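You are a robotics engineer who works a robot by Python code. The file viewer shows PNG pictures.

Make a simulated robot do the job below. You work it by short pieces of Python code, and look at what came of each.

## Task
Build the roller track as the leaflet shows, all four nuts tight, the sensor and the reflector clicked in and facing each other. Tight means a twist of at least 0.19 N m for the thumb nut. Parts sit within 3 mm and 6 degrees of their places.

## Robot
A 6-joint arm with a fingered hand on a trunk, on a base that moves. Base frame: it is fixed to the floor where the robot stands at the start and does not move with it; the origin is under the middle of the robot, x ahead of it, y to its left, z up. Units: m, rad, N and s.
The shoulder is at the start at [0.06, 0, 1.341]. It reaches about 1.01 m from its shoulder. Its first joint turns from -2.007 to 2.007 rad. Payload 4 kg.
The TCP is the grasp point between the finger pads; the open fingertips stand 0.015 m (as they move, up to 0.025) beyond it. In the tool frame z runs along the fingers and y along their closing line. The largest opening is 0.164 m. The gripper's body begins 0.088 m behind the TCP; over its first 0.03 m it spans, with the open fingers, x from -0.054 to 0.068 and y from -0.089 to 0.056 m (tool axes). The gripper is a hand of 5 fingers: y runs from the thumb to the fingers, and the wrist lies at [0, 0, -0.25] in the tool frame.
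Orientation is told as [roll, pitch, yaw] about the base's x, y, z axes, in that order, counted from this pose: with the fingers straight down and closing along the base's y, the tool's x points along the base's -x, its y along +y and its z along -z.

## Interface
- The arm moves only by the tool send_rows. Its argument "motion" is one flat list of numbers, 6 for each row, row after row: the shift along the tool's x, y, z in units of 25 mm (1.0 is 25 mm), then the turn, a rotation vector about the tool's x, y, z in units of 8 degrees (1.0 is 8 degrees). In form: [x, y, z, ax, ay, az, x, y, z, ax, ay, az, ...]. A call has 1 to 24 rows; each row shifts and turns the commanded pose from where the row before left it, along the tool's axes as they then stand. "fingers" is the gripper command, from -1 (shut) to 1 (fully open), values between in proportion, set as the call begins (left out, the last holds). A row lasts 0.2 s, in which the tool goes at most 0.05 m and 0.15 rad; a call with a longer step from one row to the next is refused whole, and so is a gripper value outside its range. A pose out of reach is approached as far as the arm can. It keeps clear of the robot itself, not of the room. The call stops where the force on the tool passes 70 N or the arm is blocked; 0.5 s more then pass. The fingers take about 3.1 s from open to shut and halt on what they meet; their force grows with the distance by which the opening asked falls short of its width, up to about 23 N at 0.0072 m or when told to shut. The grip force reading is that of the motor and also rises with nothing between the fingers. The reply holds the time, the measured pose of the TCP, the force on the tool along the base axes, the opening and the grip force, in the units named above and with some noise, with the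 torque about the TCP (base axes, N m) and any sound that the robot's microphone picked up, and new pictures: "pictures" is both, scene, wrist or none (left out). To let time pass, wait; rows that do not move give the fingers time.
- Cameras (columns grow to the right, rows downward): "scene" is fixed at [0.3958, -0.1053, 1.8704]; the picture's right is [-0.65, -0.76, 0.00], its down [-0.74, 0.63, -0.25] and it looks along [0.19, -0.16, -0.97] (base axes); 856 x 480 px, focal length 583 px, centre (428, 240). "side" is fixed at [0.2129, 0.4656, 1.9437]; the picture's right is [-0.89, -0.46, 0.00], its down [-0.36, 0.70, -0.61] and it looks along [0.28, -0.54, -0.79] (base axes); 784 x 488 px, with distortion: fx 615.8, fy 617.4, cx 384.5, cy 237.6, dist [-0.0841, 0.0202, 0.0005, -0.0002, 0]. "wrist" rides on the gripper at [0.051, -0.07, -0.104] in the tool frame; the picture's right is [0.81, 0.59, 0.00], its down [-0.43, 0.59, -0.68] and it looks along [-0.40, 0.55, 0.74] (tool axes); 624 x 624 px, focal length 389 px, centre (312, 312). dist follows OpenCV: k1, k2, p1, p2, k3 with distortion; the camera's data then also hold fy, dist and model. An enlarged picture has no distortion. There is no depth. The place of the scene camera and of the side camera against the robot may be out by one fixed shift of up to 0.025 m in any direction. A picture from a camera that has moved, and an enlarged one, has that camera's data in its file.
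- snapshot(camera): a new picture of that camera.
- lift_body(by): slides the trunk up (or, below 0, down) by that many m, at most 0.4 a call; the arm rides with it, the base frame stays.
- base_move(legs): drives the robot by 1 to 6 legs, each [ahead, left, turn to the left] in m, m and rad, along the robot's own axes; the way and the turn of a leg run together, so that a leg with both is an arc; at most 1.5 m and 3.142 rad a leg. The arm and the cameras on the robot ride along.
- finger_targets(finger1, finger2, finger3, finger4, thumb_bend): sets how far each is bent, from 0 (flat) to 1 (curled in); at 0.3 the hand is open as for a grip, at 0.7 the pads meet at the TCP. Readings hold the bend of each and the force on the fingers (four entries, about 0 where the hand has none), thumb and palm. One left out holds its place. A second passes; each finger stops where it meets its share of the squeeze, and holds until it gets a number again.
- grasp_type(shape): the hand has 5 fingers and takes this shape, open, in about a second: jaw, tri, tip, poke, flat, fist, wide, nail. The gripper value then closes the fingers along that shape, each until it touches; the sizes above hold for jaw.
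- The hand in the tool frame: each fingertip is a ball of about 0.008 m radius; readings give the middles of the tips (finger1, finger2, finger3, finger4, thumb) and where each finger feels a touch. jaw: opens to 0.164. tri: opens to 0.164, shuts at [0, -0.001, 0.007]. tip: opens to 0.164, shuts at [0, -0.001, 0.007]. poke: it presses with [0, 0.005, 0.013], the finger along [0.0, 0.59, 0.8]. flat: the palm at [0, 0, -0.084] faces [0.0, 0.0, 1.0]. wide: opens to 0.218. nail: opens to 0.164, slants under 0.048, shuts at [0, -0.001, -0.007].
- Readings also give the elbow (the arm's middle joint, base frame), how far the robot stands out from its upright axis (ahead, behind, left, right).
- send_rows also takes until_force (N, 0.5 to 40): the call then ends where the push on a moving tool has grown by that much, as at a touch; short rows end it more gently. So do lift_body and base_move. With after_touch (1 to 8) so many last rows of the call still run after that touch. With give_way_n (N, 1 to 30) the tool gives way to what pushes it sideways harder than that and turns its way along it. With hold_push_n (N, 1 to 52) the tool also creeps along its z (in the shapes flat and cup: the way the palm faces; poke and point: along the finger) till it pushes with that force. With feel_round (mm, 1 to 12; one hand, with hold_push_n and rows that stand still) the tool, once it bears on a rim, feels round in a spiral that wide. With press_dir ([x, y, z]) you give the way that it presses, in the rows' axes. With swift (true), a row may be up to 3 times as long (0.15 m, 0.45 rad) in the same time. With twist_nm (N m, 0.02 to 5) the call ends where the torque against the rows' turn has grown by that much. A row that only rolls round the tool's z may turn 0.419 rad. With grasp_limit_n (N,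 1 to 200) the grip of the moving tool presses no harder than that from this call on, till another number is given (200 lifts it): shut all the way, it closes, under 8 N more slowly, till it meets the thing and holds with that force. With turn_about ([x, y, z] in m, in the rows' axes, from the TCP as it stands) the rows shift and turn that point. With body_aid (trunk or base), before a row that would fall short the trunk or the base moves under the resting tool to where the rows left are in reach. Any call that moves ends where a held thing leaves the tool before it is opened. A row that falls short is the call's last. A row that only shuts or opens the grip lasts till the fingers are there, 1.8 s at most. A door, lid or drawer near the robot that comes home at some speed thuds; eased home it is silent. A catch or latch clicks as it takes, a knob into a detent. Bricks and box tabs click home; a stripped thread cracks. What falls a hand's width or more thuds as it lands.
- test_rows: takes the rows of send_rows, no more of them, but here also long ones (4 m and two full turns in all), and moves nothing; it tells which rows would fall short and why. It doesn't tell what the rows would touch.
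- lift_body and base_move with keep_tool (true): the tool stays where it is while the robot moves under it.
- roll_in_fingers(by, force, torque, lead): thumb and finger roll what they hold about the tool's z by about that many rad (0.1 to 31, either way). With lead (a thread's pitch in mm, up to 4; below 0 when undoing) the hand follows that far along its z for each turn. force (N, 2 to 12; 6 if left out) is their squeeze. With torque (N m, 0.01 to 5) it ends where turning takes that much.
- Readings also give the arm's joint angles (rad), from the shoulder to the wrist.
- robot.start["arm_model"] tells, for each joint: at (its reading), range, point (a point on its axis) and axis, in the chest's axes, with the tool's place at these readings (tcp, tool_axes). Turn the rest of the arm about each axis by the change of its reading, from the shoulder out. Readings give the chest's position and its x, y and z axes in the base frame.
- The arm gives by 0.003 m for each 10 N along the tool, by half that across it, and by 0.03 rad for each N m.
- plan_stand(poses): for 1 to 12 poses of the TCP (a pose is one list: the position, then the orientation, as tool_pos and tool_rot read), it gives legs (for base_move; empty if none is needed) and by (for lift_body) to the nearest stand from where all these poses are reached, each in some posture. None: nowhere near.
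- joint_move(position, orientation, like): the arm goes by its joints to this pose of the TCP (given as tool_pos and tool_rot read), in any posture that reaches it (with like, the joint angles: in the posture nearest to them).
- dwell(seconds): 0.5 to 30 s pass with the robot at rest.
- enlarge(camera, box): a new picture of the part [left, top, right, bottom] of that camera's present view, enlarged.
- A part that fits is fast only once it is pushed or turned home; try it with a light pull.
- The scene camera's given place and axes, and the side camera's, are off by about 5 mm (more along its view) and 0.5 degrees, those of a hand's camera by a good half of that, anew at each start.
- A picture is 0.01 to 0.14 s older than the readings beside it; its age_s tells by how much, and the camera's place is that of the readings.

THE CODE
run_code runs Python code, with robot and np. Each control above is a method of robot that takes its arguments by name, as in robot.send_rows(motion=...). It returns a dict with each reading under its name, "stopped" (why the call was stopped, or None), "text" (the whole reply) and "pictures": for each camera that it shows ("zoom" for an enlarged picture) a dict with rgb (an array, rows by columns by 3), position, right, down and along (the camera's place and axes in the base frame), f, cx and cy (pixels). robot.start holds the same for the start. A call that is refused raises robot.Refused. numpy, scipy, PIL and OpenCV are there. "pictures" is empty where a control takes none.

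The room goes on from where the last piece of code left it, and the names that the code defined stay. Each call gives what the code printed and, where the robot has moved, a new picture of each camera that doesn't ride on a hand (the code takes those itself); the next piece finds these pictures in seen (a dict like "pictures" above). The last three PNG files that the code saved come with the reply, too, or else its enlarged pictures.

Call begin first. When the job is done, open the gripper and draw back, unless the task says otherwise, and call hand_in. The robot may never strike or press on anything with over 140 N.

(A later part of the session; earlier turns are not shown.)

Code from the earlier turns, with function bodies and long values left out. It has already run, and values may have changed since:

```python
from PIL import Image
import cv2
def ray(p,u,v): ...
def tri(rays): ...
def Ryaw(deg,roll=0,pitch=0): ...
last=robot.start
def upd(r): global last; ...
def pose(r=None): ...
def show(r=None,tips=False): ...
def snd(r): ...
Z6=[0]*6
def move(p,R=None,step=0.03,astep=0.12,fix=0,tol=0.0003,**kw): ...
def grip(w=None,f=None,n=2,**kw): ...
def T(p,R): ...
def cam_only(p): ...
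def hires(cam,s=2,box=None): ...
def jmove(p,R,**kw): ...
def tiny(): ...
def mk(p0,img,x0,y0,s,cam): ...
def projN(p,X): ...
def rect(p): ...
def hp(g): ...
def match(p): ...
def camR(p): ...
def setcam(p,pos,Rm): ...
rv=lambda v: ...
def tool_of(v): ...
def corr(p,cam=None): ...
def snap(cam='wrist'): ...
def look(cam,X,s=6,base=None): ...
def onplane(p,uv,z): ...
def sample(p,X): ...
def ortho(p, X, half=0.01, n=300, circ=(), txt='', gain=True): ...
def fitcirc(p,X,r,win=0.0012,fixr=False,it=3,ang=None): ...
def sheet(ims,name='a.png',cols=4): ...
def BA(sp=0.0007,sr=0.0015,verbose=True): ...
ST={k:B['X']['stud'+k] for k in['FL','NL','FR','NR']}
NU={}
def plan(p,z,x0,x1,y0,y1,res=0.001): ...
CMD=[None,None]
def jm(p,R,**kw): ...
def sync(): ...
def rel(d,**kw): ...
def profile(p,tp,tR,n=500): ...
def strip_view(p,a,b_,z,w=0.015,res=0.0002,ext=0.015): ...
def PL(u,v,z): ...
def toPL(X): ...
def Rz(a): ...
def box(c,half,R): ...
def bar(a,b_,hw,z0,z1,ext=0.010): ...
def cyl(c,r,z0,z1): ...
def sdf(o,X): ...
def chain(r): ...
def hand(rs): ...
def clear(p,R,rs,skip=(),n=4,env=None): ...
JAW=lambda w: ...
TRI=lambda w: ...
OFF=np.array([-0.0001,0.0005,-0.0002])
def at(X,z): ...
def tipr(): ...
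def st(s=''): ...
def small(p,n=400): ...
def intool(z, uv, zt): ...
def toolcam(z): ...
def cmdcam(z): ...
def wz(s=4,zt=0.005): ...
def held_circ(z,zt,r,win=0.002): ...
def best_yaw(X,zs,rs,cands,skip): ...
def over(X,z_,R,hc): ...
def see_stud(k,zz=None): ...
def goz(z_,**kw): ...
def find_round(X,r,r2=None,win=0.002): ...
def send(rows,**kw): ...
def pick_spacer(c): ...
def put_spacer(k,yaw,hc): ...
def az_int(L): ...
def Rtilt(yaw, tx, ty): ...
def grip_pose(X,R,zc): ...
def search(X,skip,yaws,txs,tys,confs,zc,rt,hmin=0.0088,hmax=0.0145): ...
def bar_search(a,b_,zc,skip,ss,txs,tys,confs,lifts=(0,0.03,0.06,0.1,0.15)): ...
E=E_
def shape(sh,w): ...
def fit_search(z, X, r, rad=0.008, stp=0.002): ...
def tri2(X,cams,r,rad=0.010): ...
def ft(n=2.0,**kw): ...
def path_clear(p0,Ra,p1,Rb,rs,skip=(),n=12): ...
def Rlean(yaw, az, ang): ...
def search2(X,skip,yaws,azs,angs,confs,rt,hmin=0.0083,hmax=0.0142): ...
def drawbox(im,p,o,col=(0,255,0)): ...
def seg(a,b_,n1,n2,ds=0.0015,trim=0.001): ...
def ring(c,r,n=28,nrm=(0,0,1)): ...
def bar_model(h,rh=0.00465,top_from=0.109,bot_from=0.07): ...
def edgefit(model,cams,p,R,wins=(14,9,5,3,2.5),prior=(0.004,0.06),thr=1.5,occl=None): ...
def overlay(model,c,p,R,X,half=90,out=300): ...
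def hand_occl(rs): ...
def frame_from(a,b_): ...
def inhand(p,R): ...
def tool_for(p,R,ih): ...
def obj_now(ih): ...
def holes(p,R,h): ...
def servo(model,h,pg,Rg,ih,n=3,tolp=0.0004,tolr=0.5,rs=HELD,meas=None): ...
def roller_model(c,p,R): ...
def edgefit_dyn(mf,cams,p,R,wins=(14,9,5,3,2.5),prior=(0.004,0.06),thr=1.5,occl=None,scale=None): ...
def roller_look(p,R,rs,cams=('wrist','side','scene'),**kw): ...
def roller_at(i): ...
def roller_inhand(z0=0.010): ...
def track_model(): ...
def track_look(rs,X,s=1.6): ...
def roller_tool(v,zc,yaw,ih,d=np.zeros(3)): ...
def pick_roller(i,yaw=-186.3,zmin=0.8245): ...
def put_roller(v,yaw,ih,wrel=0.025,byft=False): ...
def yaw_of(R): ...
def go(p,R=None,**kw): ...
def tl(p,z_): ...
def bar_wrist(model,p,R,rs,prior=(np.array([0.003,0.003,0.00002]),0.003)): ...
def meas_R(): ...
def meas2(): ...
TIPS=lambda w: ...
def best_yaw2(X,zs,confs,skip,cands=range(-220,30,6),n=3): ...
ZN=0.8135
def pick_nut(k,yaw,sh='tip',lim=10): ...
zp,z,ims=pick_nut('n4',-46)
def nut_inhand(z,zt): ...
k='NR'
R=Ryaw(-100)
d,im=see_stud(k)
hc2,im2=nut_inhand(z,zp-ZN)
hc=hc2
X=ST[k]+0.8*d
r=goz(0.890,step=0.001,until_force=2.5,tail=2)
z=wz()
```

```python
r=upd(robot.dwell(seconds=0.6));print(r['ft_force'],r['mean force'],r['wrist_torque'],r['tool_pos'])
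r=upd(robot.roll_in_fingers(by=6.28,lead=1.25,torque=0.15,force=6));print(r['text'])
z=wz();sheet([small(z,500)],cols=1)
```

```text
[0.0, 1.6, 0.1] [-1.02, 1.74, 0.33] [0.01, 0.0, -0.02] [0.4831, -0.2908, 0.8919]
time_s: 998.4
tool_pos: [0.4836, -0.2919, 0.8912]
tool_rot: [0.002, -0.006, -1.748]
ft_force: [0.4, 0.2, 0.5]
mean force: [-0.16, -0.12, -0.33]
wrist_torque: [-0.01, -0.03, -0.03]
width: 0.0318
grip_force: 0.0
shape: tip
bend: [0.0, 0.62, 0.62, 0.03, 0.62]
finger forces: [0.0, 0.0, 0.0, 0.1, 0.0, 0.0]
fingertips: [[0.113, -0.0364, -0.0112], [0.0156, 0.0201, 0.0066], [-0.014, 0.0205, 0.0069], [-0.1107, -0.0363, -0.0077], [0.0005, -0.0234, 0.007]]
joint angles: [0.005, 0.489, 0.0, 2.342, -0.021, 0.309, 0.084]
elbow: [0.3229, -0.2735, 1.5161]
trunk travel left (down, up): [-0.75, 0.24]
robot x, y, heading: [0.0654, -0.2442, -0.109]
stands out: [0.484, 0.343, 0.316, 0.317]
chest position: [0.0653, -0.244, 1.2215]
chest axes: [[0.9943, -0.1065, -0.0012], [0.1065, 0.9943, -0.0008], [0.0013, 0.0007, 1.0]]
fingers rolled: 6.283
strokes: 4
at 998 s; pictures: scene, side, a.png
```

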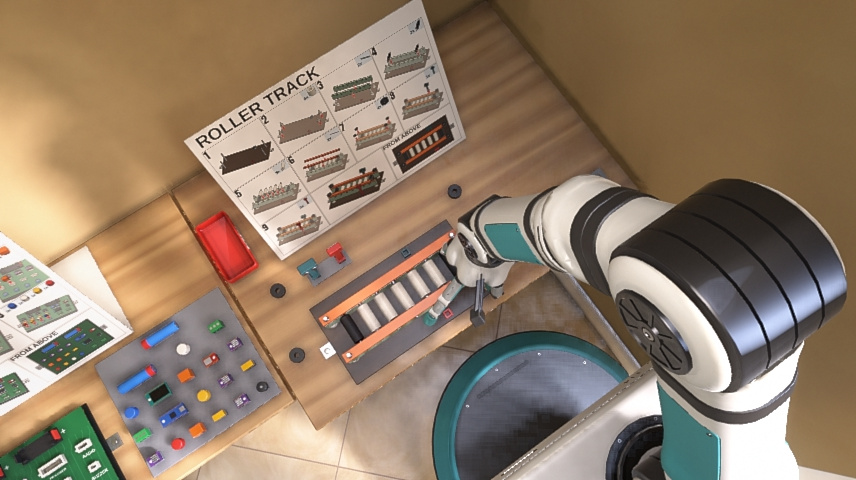

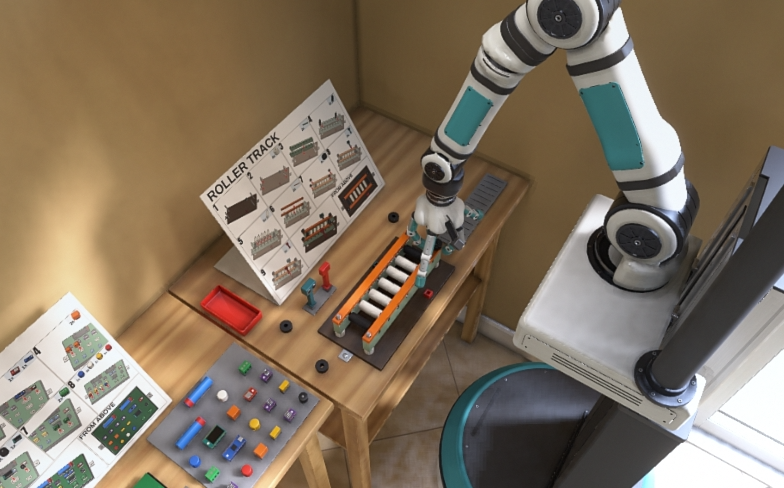

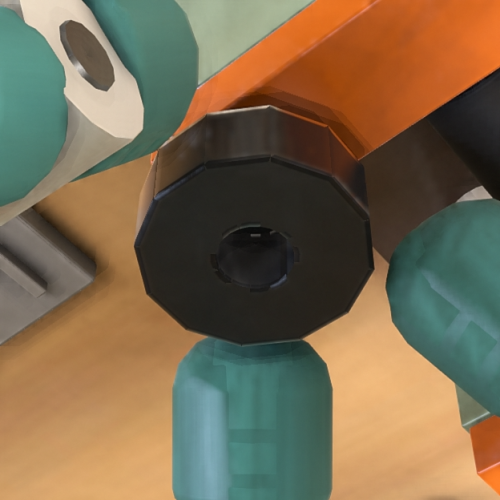

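```python
r=upd(robot.roll_in_fingers(by=31,lead=1.25,torque=0.12,force=6));print(r['text'])
z=wz();sheet([small(z,500)],cols=1)
```

```text
time_s: 1061.0
tool_pos: [0.4834, -0.2918, 0.8877]
tool_rot: [0.004, 0.014, 1.91]
ft_force: [-0.5, -0.1, 0.0]
mean force: [-0.1, -0.07, -0.18]
wrist_torque: [-0.02, -0.01, -0.03]
width: 0.0303
grip_force: 0.0
shape: tip
bend: [0.0, 0.63, 0.63, 0.0, 0.62]
finger forces: [0.0, 0.0, 0.0, 0.0, 0.0, 0.0]
fingertips: [[0.113, -0.0364, -0.0112], [0.0145, 0.0182, 0.0058], [-0.0131, 0.0179, 0.007], [-0.1105, -0.0357, -0.0086], [0.0004, -0.0234, 0.0057]]
joint angles: [0.0, 0.501, 0.0, 2.339, -0.04, 0.298, 2.731]
elbow: [0.3266, -0.2728, 1.5117]
trunk travel left (down, up): [-0.75, 0.24]
robot x, y, heading: [0.0654, -0.2442, -0.109]
stands out: [0.537, 0.343, 0.316, 0.317]
chest position: [0.0653, -0.244, 1.2215]
chest axes: [[0.9943, -0.1065, -0.0012], [0.1065, 0.9943, -0.0008], [0.0013, 0.0007, 1.0]]
fingers rolled: 18.326
strokes: 7
at 1061 s; pictures: scene, side, a.png
```

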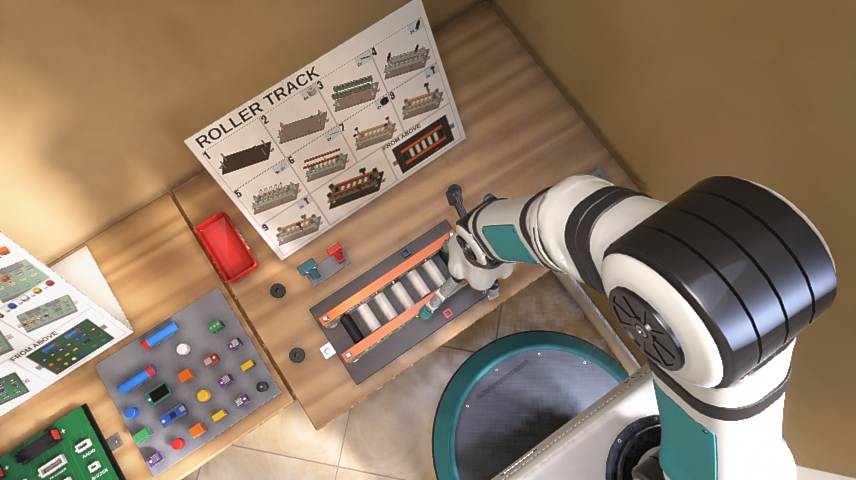

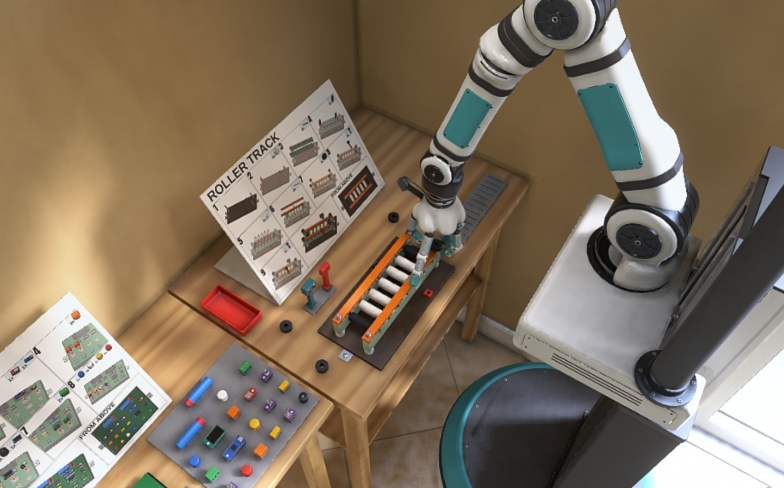

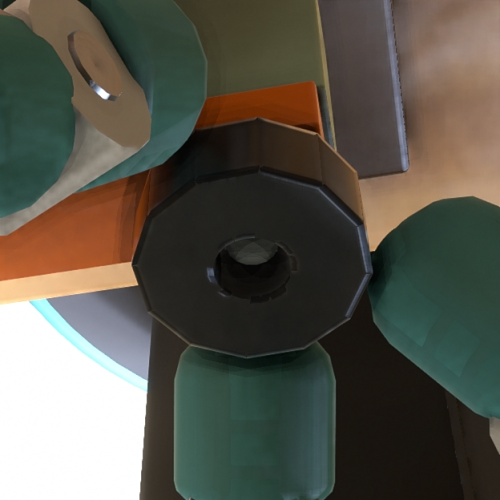

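```python
r=upd(robot.roll_in_fingers(by=15,lead=1.25,torque=0.12,force=6));print(r['text'])
z=wz();sheet([small(z,500)],cols=1)
```

```text
time_s: 1105.6
tool_pos: [0.4849, -0.2922, 0.8892]
tool_rot: [-0.005, -0.001, -0.89]
ft_force: [0.9, 0.0, -0.1]
mean force: [-0.01, 0.06, -0.12]
wrist_torque: [0.0, 0.01, 0.01]
width: 0.0539
grip_force: 0.1
shape: tip
bend: [0.04, 0.57, 0.57, 0.0, 0.57]
finger forces: [0.1, 0.0, 0.0, 0.0, 0.0, 0.0]
fingertips: [[0.1109, -0.0344, -0.0083], [0.0214, 0.0292, 0.0067], [-0.02, 0.0286, 0.0076], [-0.111, -0.0365, -0.009], [-0.0002, -0.0352, 0.0073]]
joint angles: [0.009, 0.499, 0.0, 2.334, -0.003, 0.311, -0.794]
elbow: [0.3204, -0.2774, 1.513]
trunk travel left (down, up): [-0.75, 0.24]
robot x, y, heading: [0.0654, -0.2442, -0.109]
stands out: [0.499, 0.343, 0.316, 0.317]
chest position: [0.0653, -0.244, 1.2215]
chest axes: [[0.9943, -0.1065, -0.0012], [0.1065, 0.9943, -0.0008], [0.0013, 0.0007, 1.0]]
fingers rolled: 3.7
strokes: 4
stopped: the twist at the wrist rose to the torque asked for
at 1106 s; pictures: scene, side, a.png
```

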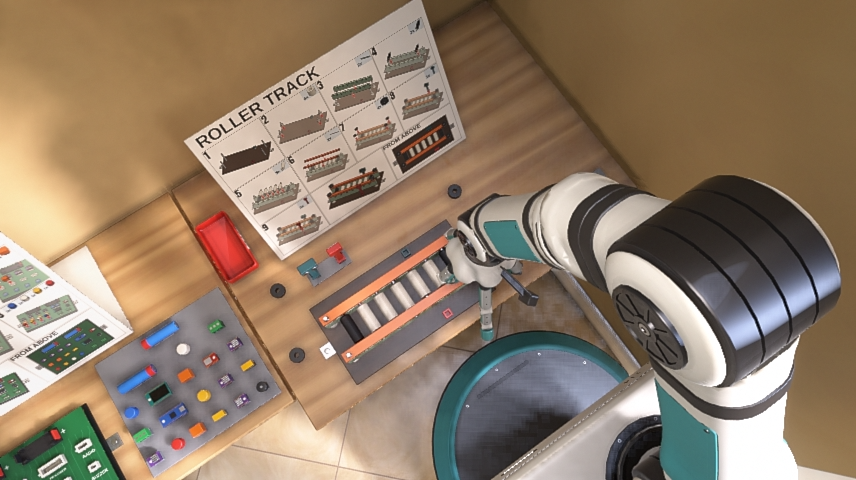

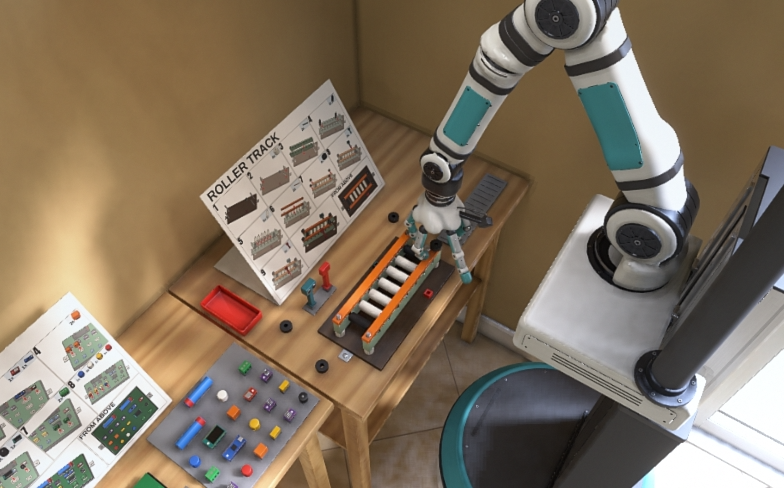

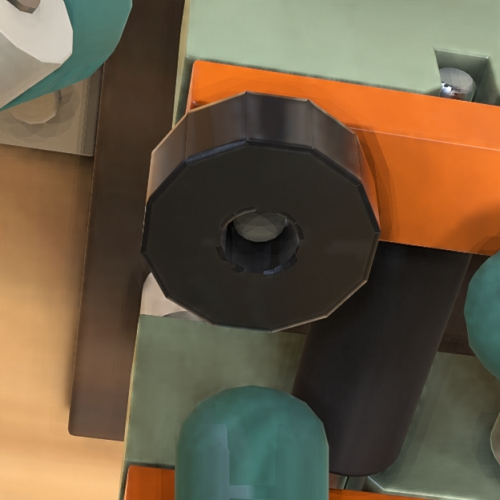

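```python
sync();CMD[0]=CMD[0]-OFF*0
R=Ryaw(yaw_of(CMD[1]));print(yaw_of(CMD[1]),OFF)
go(at(CMD[0],0.96),R,step=0.012,until_force=4)
shape('jaw',0.045)
X=at(ST['NR'],0.8845)
zs=[look(c,X,s=6) for c in('scene','side')]
sheet([small(z,450) for z in zs],cols=2)
```

```text
-50.993243766643275 [-0.0001  0.0005 -0.0002]
at 1113 s; pictures: scene, side, a.png
```

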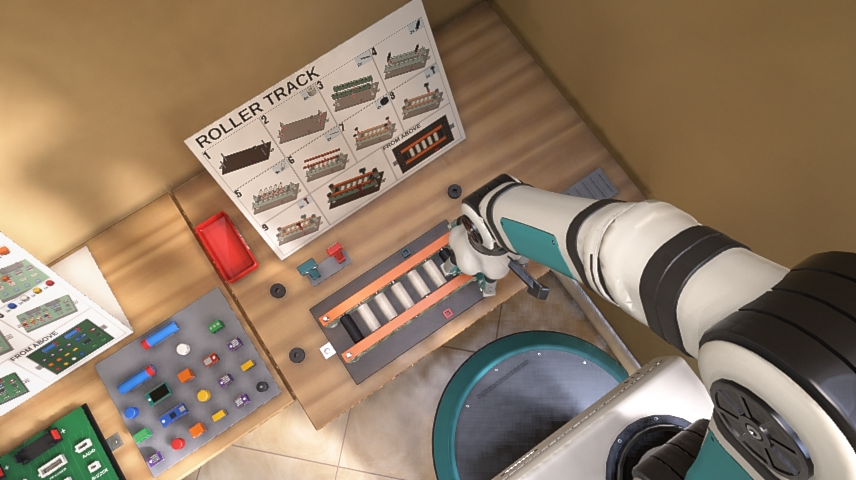

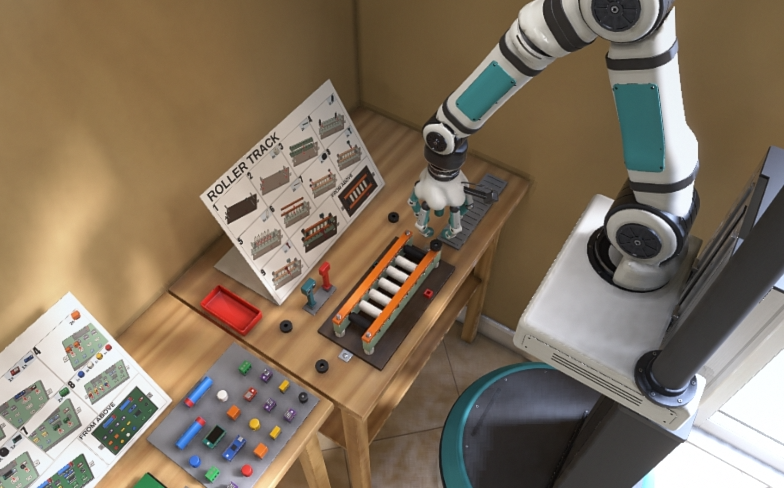

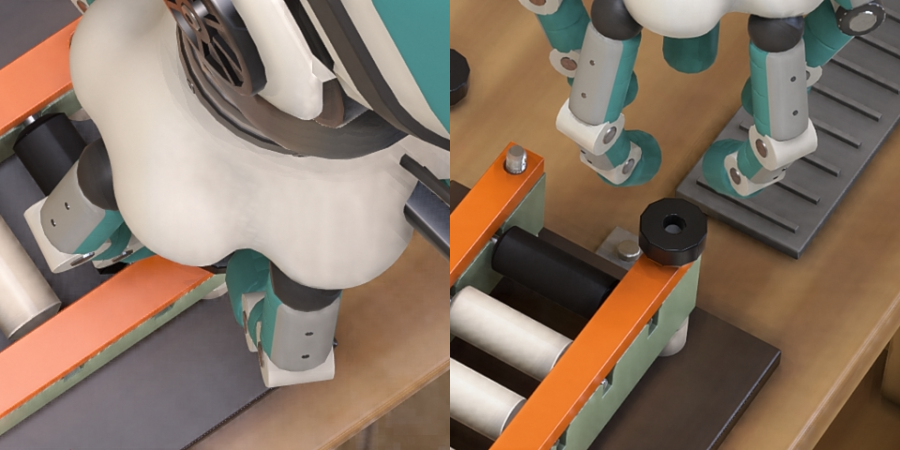

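```python
def nut_z(k,z0=0.8845,cam='side'):
    X=at(ST[k],z0);z=look(cam,X,s=6)
    out=[]
    for r_ in(0.0043,0.0130):
        c,rr,q=fit_search(z,X,r_,0.004) if r_<0.01 else fitcirc(z,c,r_,0.0008)
        o=z['position'];d=c-o;t=((ST[k]-o)[:2]@d[:2])/(d[:2]@d[:2]);P=o+t*d
        out.append((c,rr));print('  nut',k,'top z %.4f'%P[2],'side miss',np.round((P-ST[k])[:2]*1e3,2),'r',round(rr*1e3,2),'q',round(q,2))
    return ortho(z,X,0.02,300,out,k)
im=nut_z('NR');sheet([im],cols=1)
```

```text
nut NR top z 0.8860 side miss [-0.16 -0.06] r 4.5 q 0.6
  nut NR top z 0.8860 side miss [0.23 0.08] r 12.95 q 0.42
at 1113 s; pictures: a.png
```

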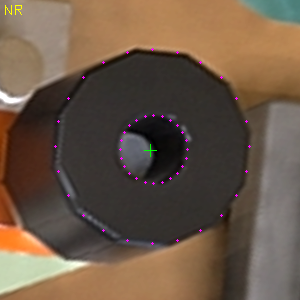

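```python
def tq(n=5):
    T=[];F=[]
    for i in range(n):
        r=upd(robot.send_rows(motion=[0.0]*6));T.append(r['wrist_torque']);F.append(r['ft_force'])
    return np.mean(T,0),np.mean(F,0)
def centre_on(k,ztop,R,zt):
    X=at(ST[k],ztop)
    jm(at(X,0.93)-OFF,R);go(at(X,zt+0.006)-OFF,step=0.008,until_force=3,tail=2)
    z=cmdcam(look('wrist',X,s=4));c,rr,q=fit_search(z,X,0.0043,0.003);print('nut seen',np.round((c-X)*1e3,2),round(rr*1e3,2),round(q,2))
    im=ortho(z,X,0.02,300,[(c,rr),(c,0.013)])
    if q<0.35: c=X
    go(at(X+0.8*(c-X),zt)-OFF,step=0.002,until_force=3,tail=2);st('centred')
    return im
R=Ryaw(-20);go(at(CMD[0],0.96),R);grip(w=0.036,n=2)
im=centre_on('NR',0.886,R,0.8885)
print(tq())
grip(f=-1,grasp_limit_n=15,n=4);st('grip');print(tq())
z=wz();h_,im2=nut_inhand(z,0.8885-0.886)
sheet([im,im2,small(z,300)],cols=3)
```

```text
nut seen [-1.29 -0.27  0.  ] 4.22 0.54
centred pos [ 0.483  -0.2922  0.8897] F [-0.23, 0.26, -0.24] w 0.036 g 0.1 ff [0.0, 0.0, 0.1, 0.0, 0.0, 0.0] tips [26.2 26.8 26.3 26.6 25.4] [6.4 6.7 5.6 6.4 6.6]
(array([-0.008,  0.02 , -0.014]), array([-0.22, -0.14, -0.18]))
grip pos [ 0.483  -0.2923  0.8893] F [0.54, -0.18, 0.66] w 0.0203 g 10.8 ff [9.1, 9.6, 10.0, 10.4, 8.9, 0.0] tips [16.4 18.6 20.3 19.  16.4] [6.9 6.2 5.9 7.1 6. ]
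(array([ 0.006, -0.018,  0.006]), array([ 0.9 , -0.22, -0.12]))
hole [0.03 0.36 2.5 ] 4.24 0.62
at 1126 s; pictures: scene, side, a.png
```

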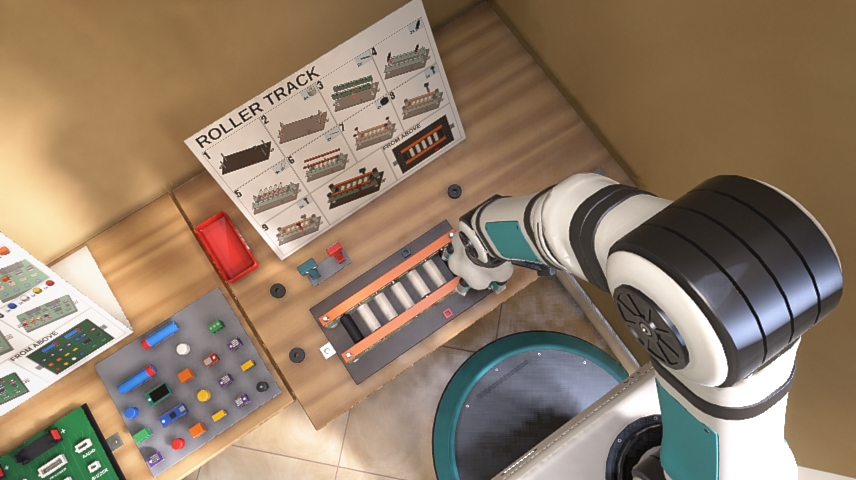

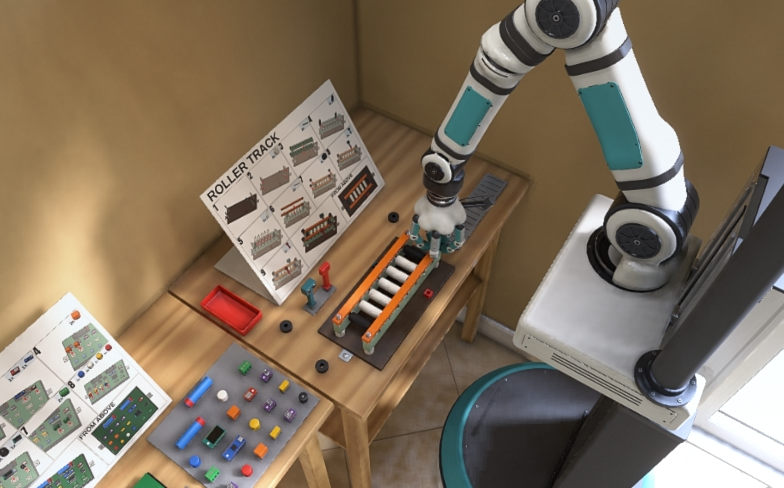

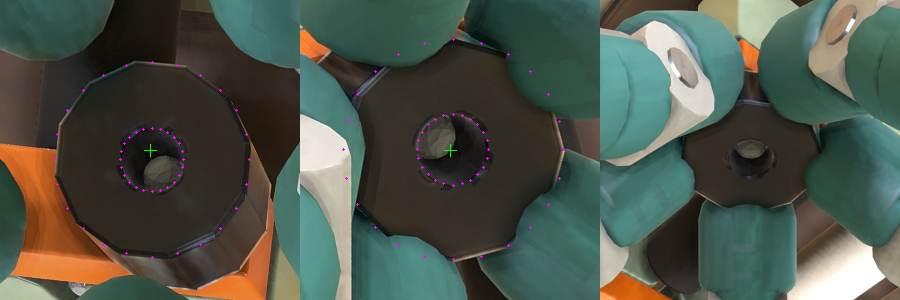

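```python
def roll(a,n=1,dz=0,tail=0,**kw):
    rows=[[0,0,dz/n/0.025,0,0,a/n/np.radians(8)]]*n+[Z6]*tail
    r=send(rows,**kw)
    if r['stopped']:
        CMD[1]=Ryaw(np.degrees(r['tool_rot'][2])+360*round((yaw_of(CMD[1])-np.degrees(a)/2-np.degrees(r['tool_rot'][2]))/360))
    else:
        CMD[1]=CMD[1]@rv([0,0,a]);CMD[0]=CMD[0]+[0,0,-dz]
    return r
def tighten(goal=0.28,stp=0.04,nmax=30):
    log=[]
    for i in range(nmax):
        r=roll(stp,1,tail=2);T,F=tq(2);t=(2*T[2]+r['wrist_torque'][2])/3
        log.append((round(last['joint angles'][6],2),round(t,3)))
        if t>goal or np.abs(F).max()>12: break
        if last['joint angles'][6]>2.85: break
    print(log);st('tight');return t
t=tighten(0.28,0.04,20)
z=wz();sheet([small(z,400)],cols=1)
```

```text
[(-1.31, np.float64(0.077)), (-1.27, np.float64(0.14)), (-1.22, np.float64(0.17)), (-1.18, np.float64(0.157)), (-1.14, np.float64(0.19)), (-1.1, np.float64(0.203)), (-1.07, np.float64(0.217)), (-1.03, np.float64(0.197)), (-0.99, np.float64(0.21)), (-0.95, np.float64(0.203)), (-0.9, np.float64(0.223)), (-0.87, np.float64(0.22)), (-0.82, np.float64(0.223)), (-0.78, np.float64(0.263)), (-0.75, np.float64(0.25)), (-0.72, np.float64(0.233)), (-0.67, np.float64(0.273)), (-0.63, np.float64(0.257)), (-0.59, np.float64(0.277)), (-0.55, np.float64(0.273))]
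tight pos [ 0.483  -0.292   0.8887] F [-1.55, 3.5, 0.23] w 0.0201 g 15.4 ff [16.1, 15.6, 11.7, 16.5, 11.2, 0.0] tips [18.4 17.9 18.5 17.6 17.3] [7.2 5.4 7.2 7.1 5.9]
at 1153 s; pictures: scene, side, a.png
```

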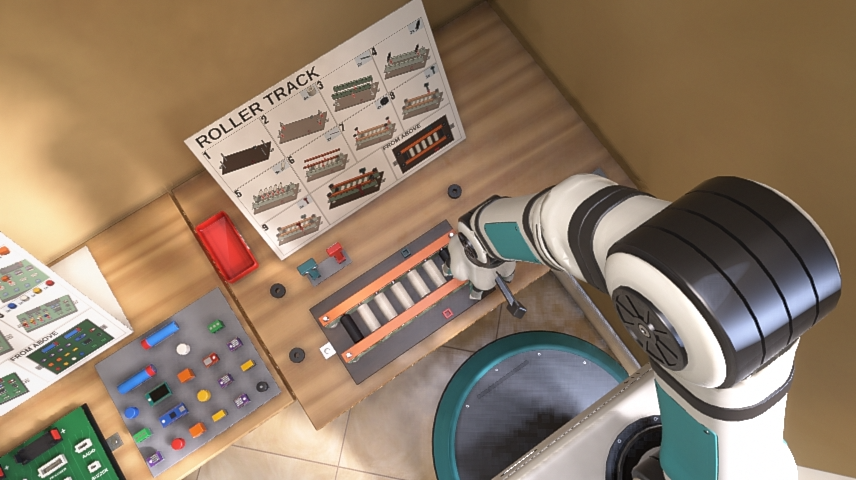

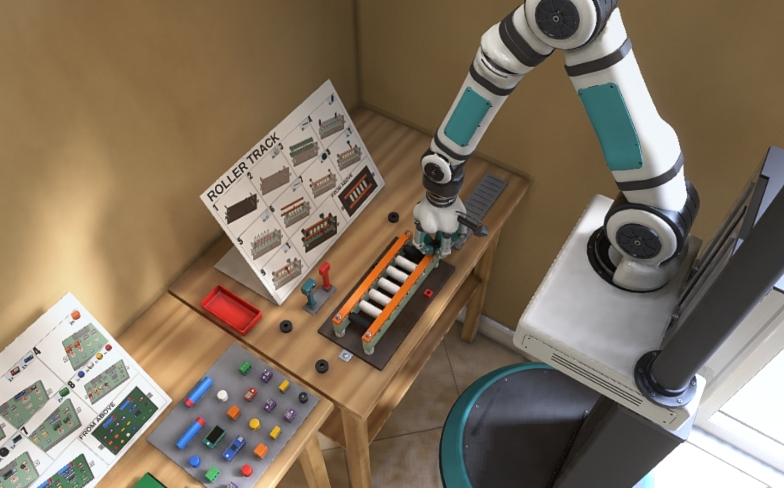

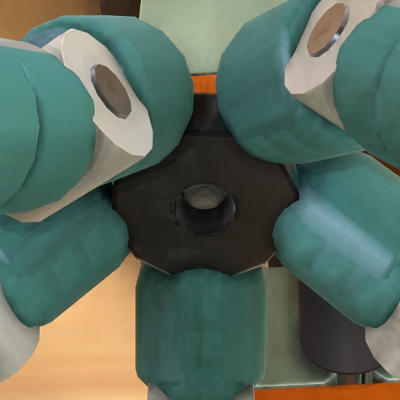

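```python
roll(-0.04,1,tail=1);print(tq(3))
grip(w=0.040,n=3);st('open')
goz(0.93,step=0.012,until_force=4)
R=Ryaw(-46);X=at(ST['NR'],0.878)
go(at(X,0.93)+np.array([0.03,0,0]),R,tail=2)
z1=look('wrist',X,s=5)
go(PL(0.05,-0.22,0.96),R,tail=2)
im=nut_z('NR')
X=at(ST['NR'],0.8845)
P,ims=tri2(X,['scene','side'],0.0043,0.004);print(P,P-ST['NR'])
sheet([small(z1,600),im]+ims,cols=2) if False else None
sheet([small(z1,400),cv2.resize(im,(400,400))]+[cv2.resize(i,(400,400)) for i in ims],cols=2)
```

```text
(array([-0.01  ,  0.0033,  0.25  ]), array([-0.9333,  2.9   , -0.0333]))
open pos [ 0.4821 -0.2932  0.8902] F [-0.49, 0.99, 0.07] w 0.0409 g 0.2 ff [0.1, 0.0, 0.0, 0.0, 0.0, 0.1] tips [27.7 28.4 27.2 28.8 27.5] [7.1 6.6 6.4 6.3 5.9]
  nut NR top z 0.8858 side miss [-0.26 -0.09] r 4.54 q 0.59
  nut NR top z 0.8860 side miss [0.07 0.03] r 12.99 q 0.48
   scene [0.46 0.04 0.  ] 4.1 0.49
   side [-0.1  -0.39  0.  ] 4.57 0.56
Traceback (most recent call last):
  File "code108", line 10, in <module>
    P,ims=tri2(X,['scene','side'],0.0043,0.004);print(P,P-ST['NR'])
                                                        ~^~~~~~~~~
ValueError: setting an array element with a sequence. The requested array has an inhomogeneous shape after 1 dimensions. The detected shape was (2,) + inhomogeneous part.
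at 1161 s; pictures: scene, side, 1318_zoom.png, 1319_zoom.png, 1320_zoom.png
```

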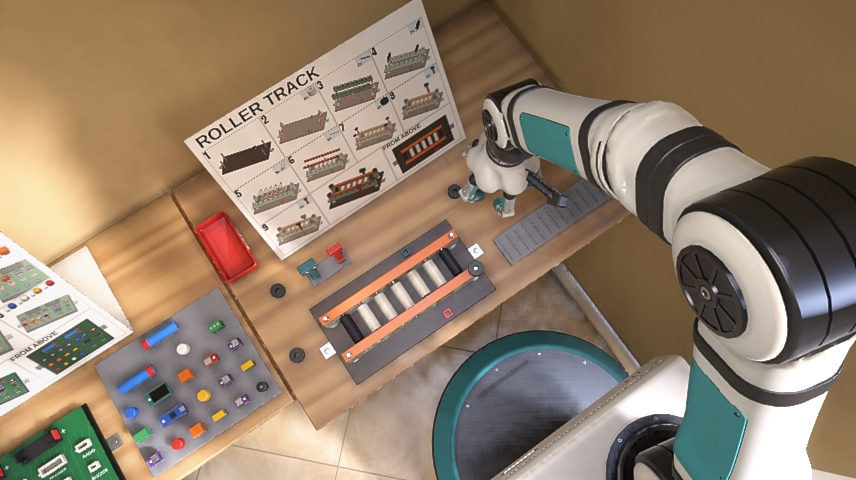

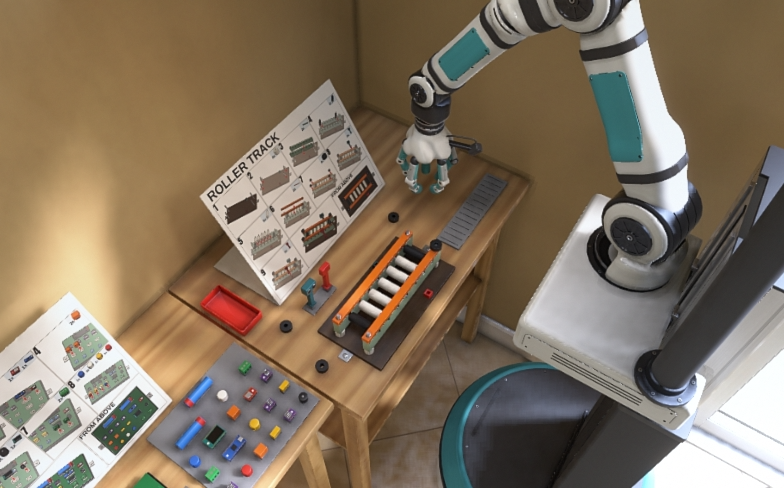

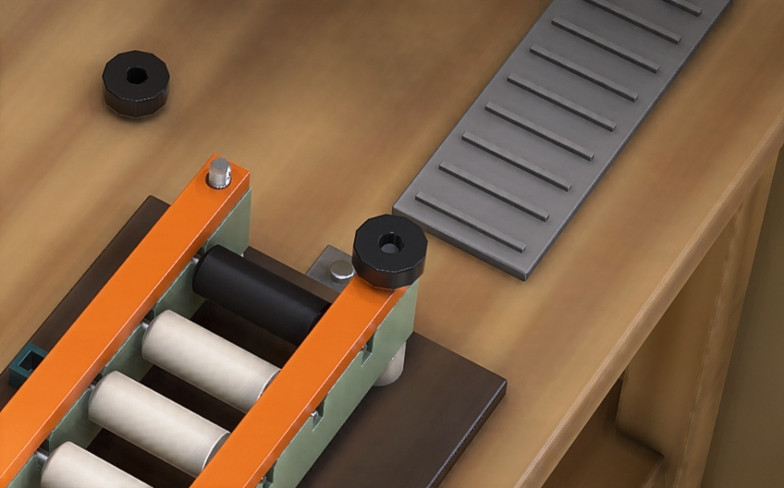

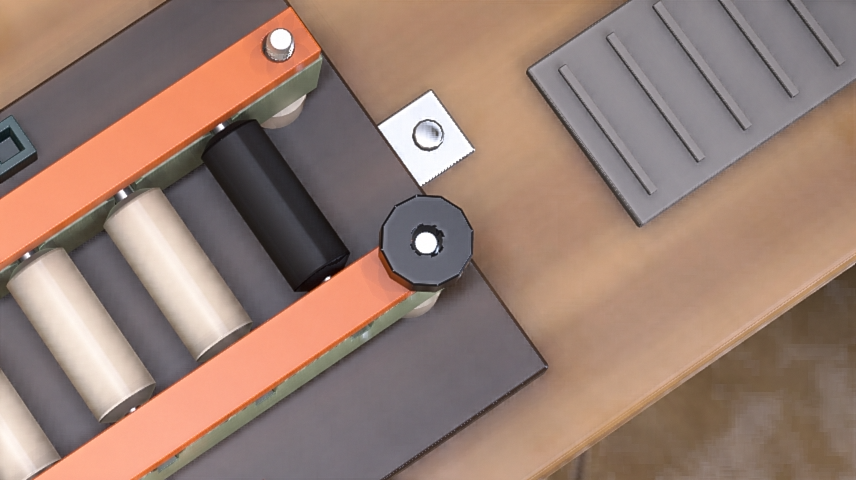

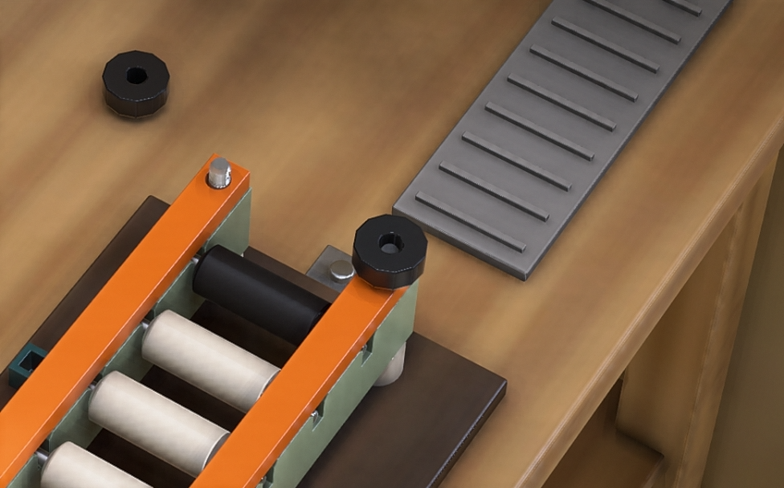

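```python
print(P)
ims=[]
for nm,X in(('n3',at(NU['n3'],0.8135)),('n2',at(NU['n2'],0.8135)),('NR',at(ST['NR'],0.8858))):
    rays=[]
    for cam in('scene','side'):
        z=look(cam,X);c,rr,q=fit_search(z,X,0.0043,0.003);c2,rr2,q2=fitcirc(z,c,0.013,0.0008)
        rays.append((ray(z,*projN(z,c)),ray(z,*projN(z,c2))))
    print(nm,tri([r[0] for r in rays]),tri([r[1] for r in rays]))
    u,v=projN(z,X);a=z['rgb'][int(v)-50:int(v)+70,int(u)-60:int(u)+60];a=np.clip((a/255.)**0.6*255,0,255).astype(np.uint8)
    ims.append(cv2.resize(a,(420,420),interpolation=cv2.INTER_CUBIC))
sheet(ims,cols=3)
Image.fromarray(np.clip((z1['rgb']/255.)**0.6*255,0,255).astype(np.uint8)).save('b.png')
```

```text
(array([ 0.4833, -0.292 ,  0.8852]), [0.00032862297377697923, 0.00032862297377685634])
n3 (array([ 0.6258, -0.3733,  0.8141]), [4.402914458438423e-06, 4.402914458403912e-06]) (array([ 0.626 , -0.3736,  0.8134]), [6.251966428236435e-05, 6.251966428247037e-05])
n2 (array([0.5782, 0.036 , 0.814 ]), [1.3866404025117316e-05, 1.3866404025063035e-05]) (array([0.5783, 0.036 , 0.8139]), [8.884521987651917e-05, 8.884521987654072e-05])
NR (array([ 0.4831, -0.2922,  0.8851]), [0.00022143440053023082, 0.00022143440053013852]) (array([ 0.4831, -0.2917,  0.886 ]), [3.483013520079948e-05, 3.483013520080854e-05])
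at 1161 s; pictures: a.png, b.png
```

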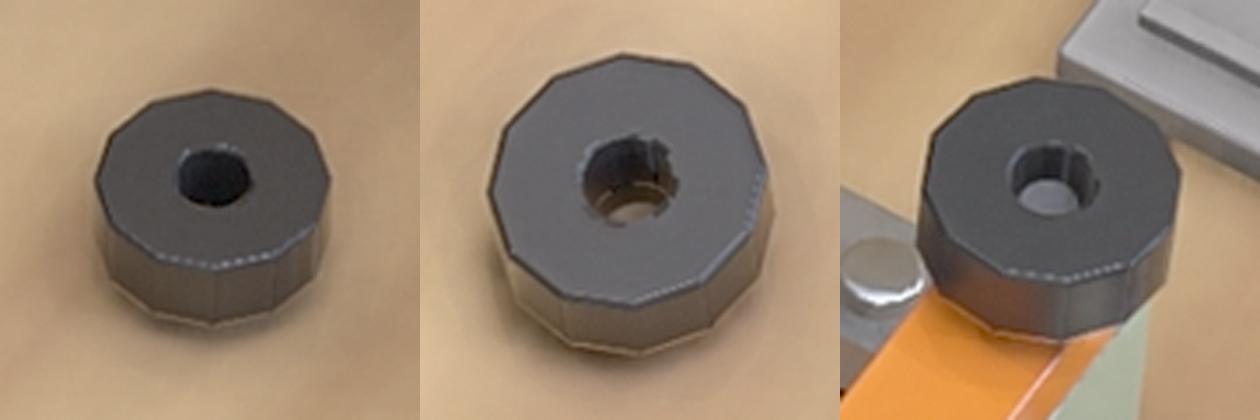

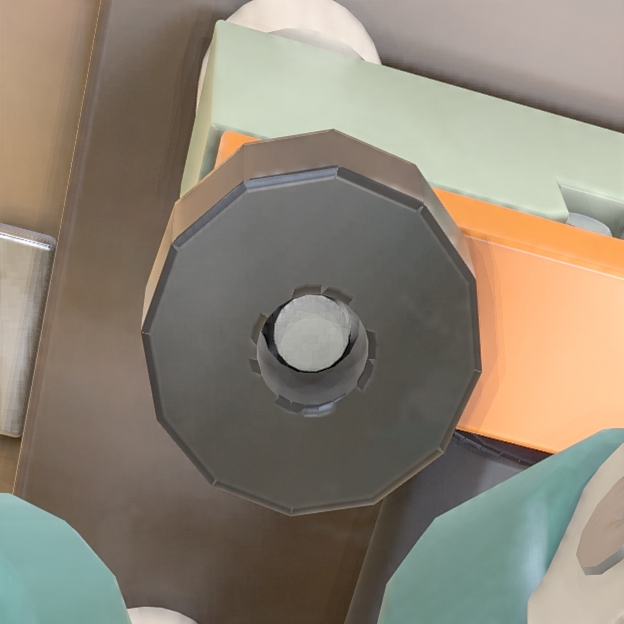

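```python
ZN=0.8140
print(last['shape'],list(E.keys()))
zp,z,ims=pick_nut('n3',-112,sh='jaw',lim=7)
hc,im=nut_inhand(z,zp-ZN);sheet(ims+[im],cols=4)
```

```text
jaw ['table', 'leaf', 'wallR', 'wallB', 'tray', 'plate', 'railA', 'sens', 'refl', 'other', 'sockT', 'sockR', 'studFL', 'studNL', 'studFR', 'studNR', 'sp1', 'sp2', 'n1', 'n2', 'n3', 'sp4', 'sheet', 'sp3', 'railB', 'r-3', 'r-2', 'r-1', 'r0', 'r1', 'r2', 'r3', 'stripB', 'stripA']
nut seen [0.27 0.8  0.  ] 4.34 0.69
down pos [ 0.6271 -0.3741  0.8156] F [-0.16, 0.03, 0.82] w 0.0372 g 0.0 ff [0.0, 0.6, 0.1, 0.1, 0.1, 0.0] tips [26.6 25.4 26.4 26.8 26. ] [5.8 7.  6.1 5.1 5.9]
held pos [ 0.6267 -0.3745  0.8389] F [-0.07, -0.02, 0.01] w 0.0232 g 7.0 ff [6.6, 6.1, 5.5, 7.1, 6.0, 0.0] tips [19.3 18.1 17.8 17.2 17.8] [7.  7.  5.3 5.6 6.5]
hole [ 0.75 -0.54  1.8 ] 4.35 0.68
at 1175 s; pictures: scene, side, a.png
```

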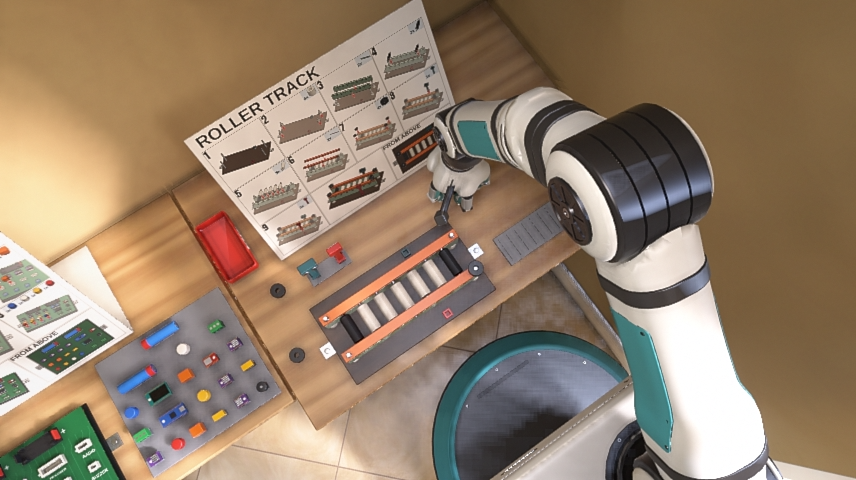

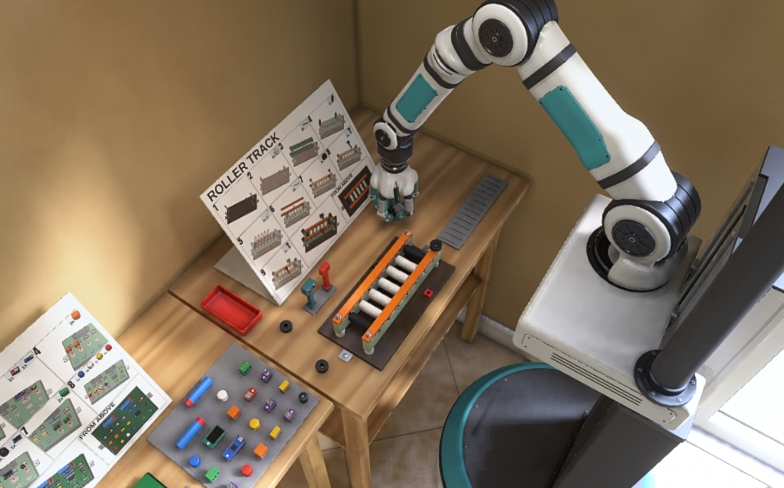

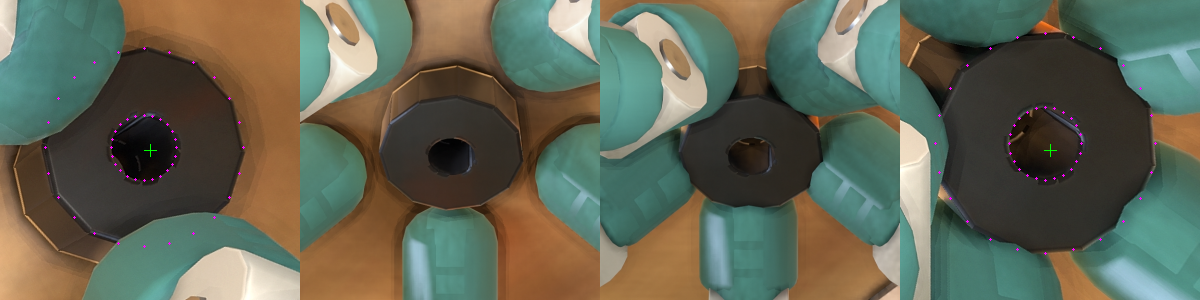

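```python
k='FR';R=Ryaw(20)
goz(0.95);go(over(ST[k],0.95,R,hc),R);jm(over(ST[k],0.94,R,hc),R)
go(over(ST[k],0.922,R,hc),step=0.008,until_force=3,tail=3);st('over');print(last['joint angles'])
d,im=see_stud(k)
z=wz();hc2,im2=nut_inhand(z,zp-ZN)
z2=wz(2.5,0.02)
sheet([im,im2,small(z2,300)],cols=3)
```

```text
over pos [ 0.5553 -0.2993  0.9247] F [-0.02, 0.27, -0.43] w 0.0226 g 6.7 ff [6.7, 6.0, 5.4, 6.9, 6.6, 0.0] tips [19.  18.1 19.  19.  17.8] [6.1 6.6 6.2 6.  6.5]
[0.003, 0.508, 0.0, 2.136, -0.005, 0.494, -2.023]
stud FR by cmd [-0.3985 -0.7071  0.    ] by reading [0.8573 0.4226 0.1279] q 0.84
hole [ 0.64 -0.6   1.8 ] 4.35 0.88
at 1183 s; pictures: scene, side, a.png
```

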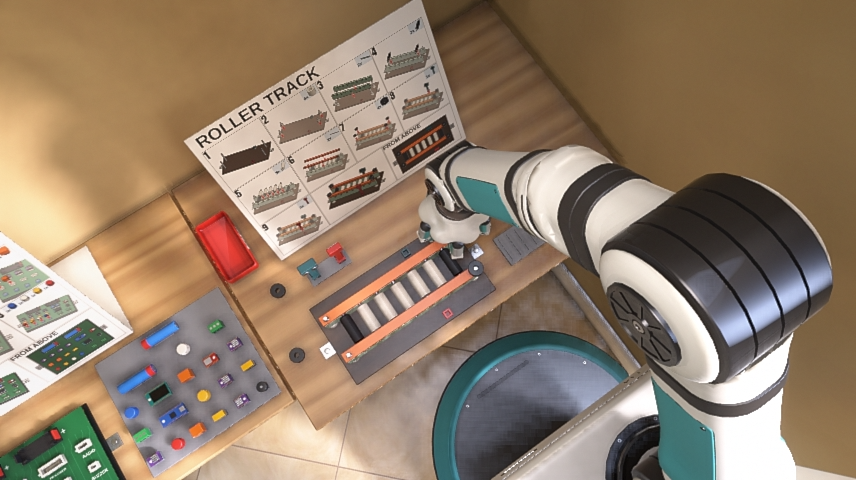

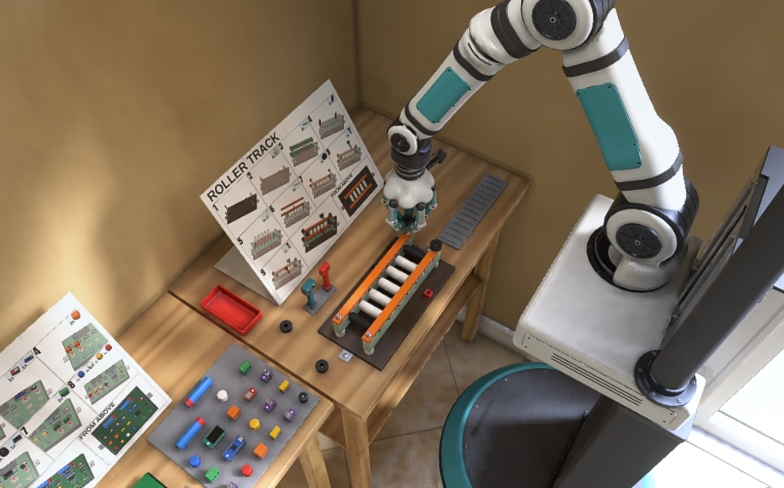

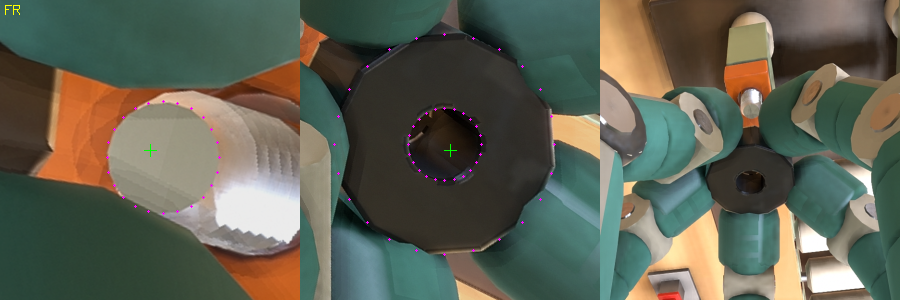

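```python
hc=hc2;X=ST[k]+0.4*d
go(over(X,0.901,R,hc),step=0.004,until_force=3,tail=1);st('pre')
r=goz(0.891,step=0.001,until_force=2.5,tail=2);st('touch');print(tq(3),CMD[0])
z=wz();h2,im2=nut_inhand(z,zp-ZN);sheet([small(z,300),im2],cols=2)
```

```text
pre pos [ 0.5555 -0.299   0.9022] F [0.6, -0.8, 0.1] w 0.0229 g 7.0 ff [6.6, 6.2, 5.5, 6.2, 7.0, 0.0] tips [19.  18.1 19.  19.  17.8] [6.1 6.6 6.2 7.2 6.5]
STOP: stopped in row 12: the force on the tool changed by as much as was asked; t
touch pos [ 0.5555 -0.2991  0.8924] F [-1.1, 0.3, -0.7] w 0.0225 g 7.1 ff [7.1, 6.4, 5.5, 6.7, 6.4, 0.0] tips [19.3 19.1 19.  19.  17.8] [7.2 6.  6.2 7.2 6.5]
(array([0.0233, 0.0067, 0.01  ]), array([-0.2333,  0.1667, -1.4   ])) [ 0.555  -0.2994  0.8926]
hole [ 0.67 -0.41  1.8 ] 4.32 0.81
at 1188 s; pictures: scene, side, a.png
```

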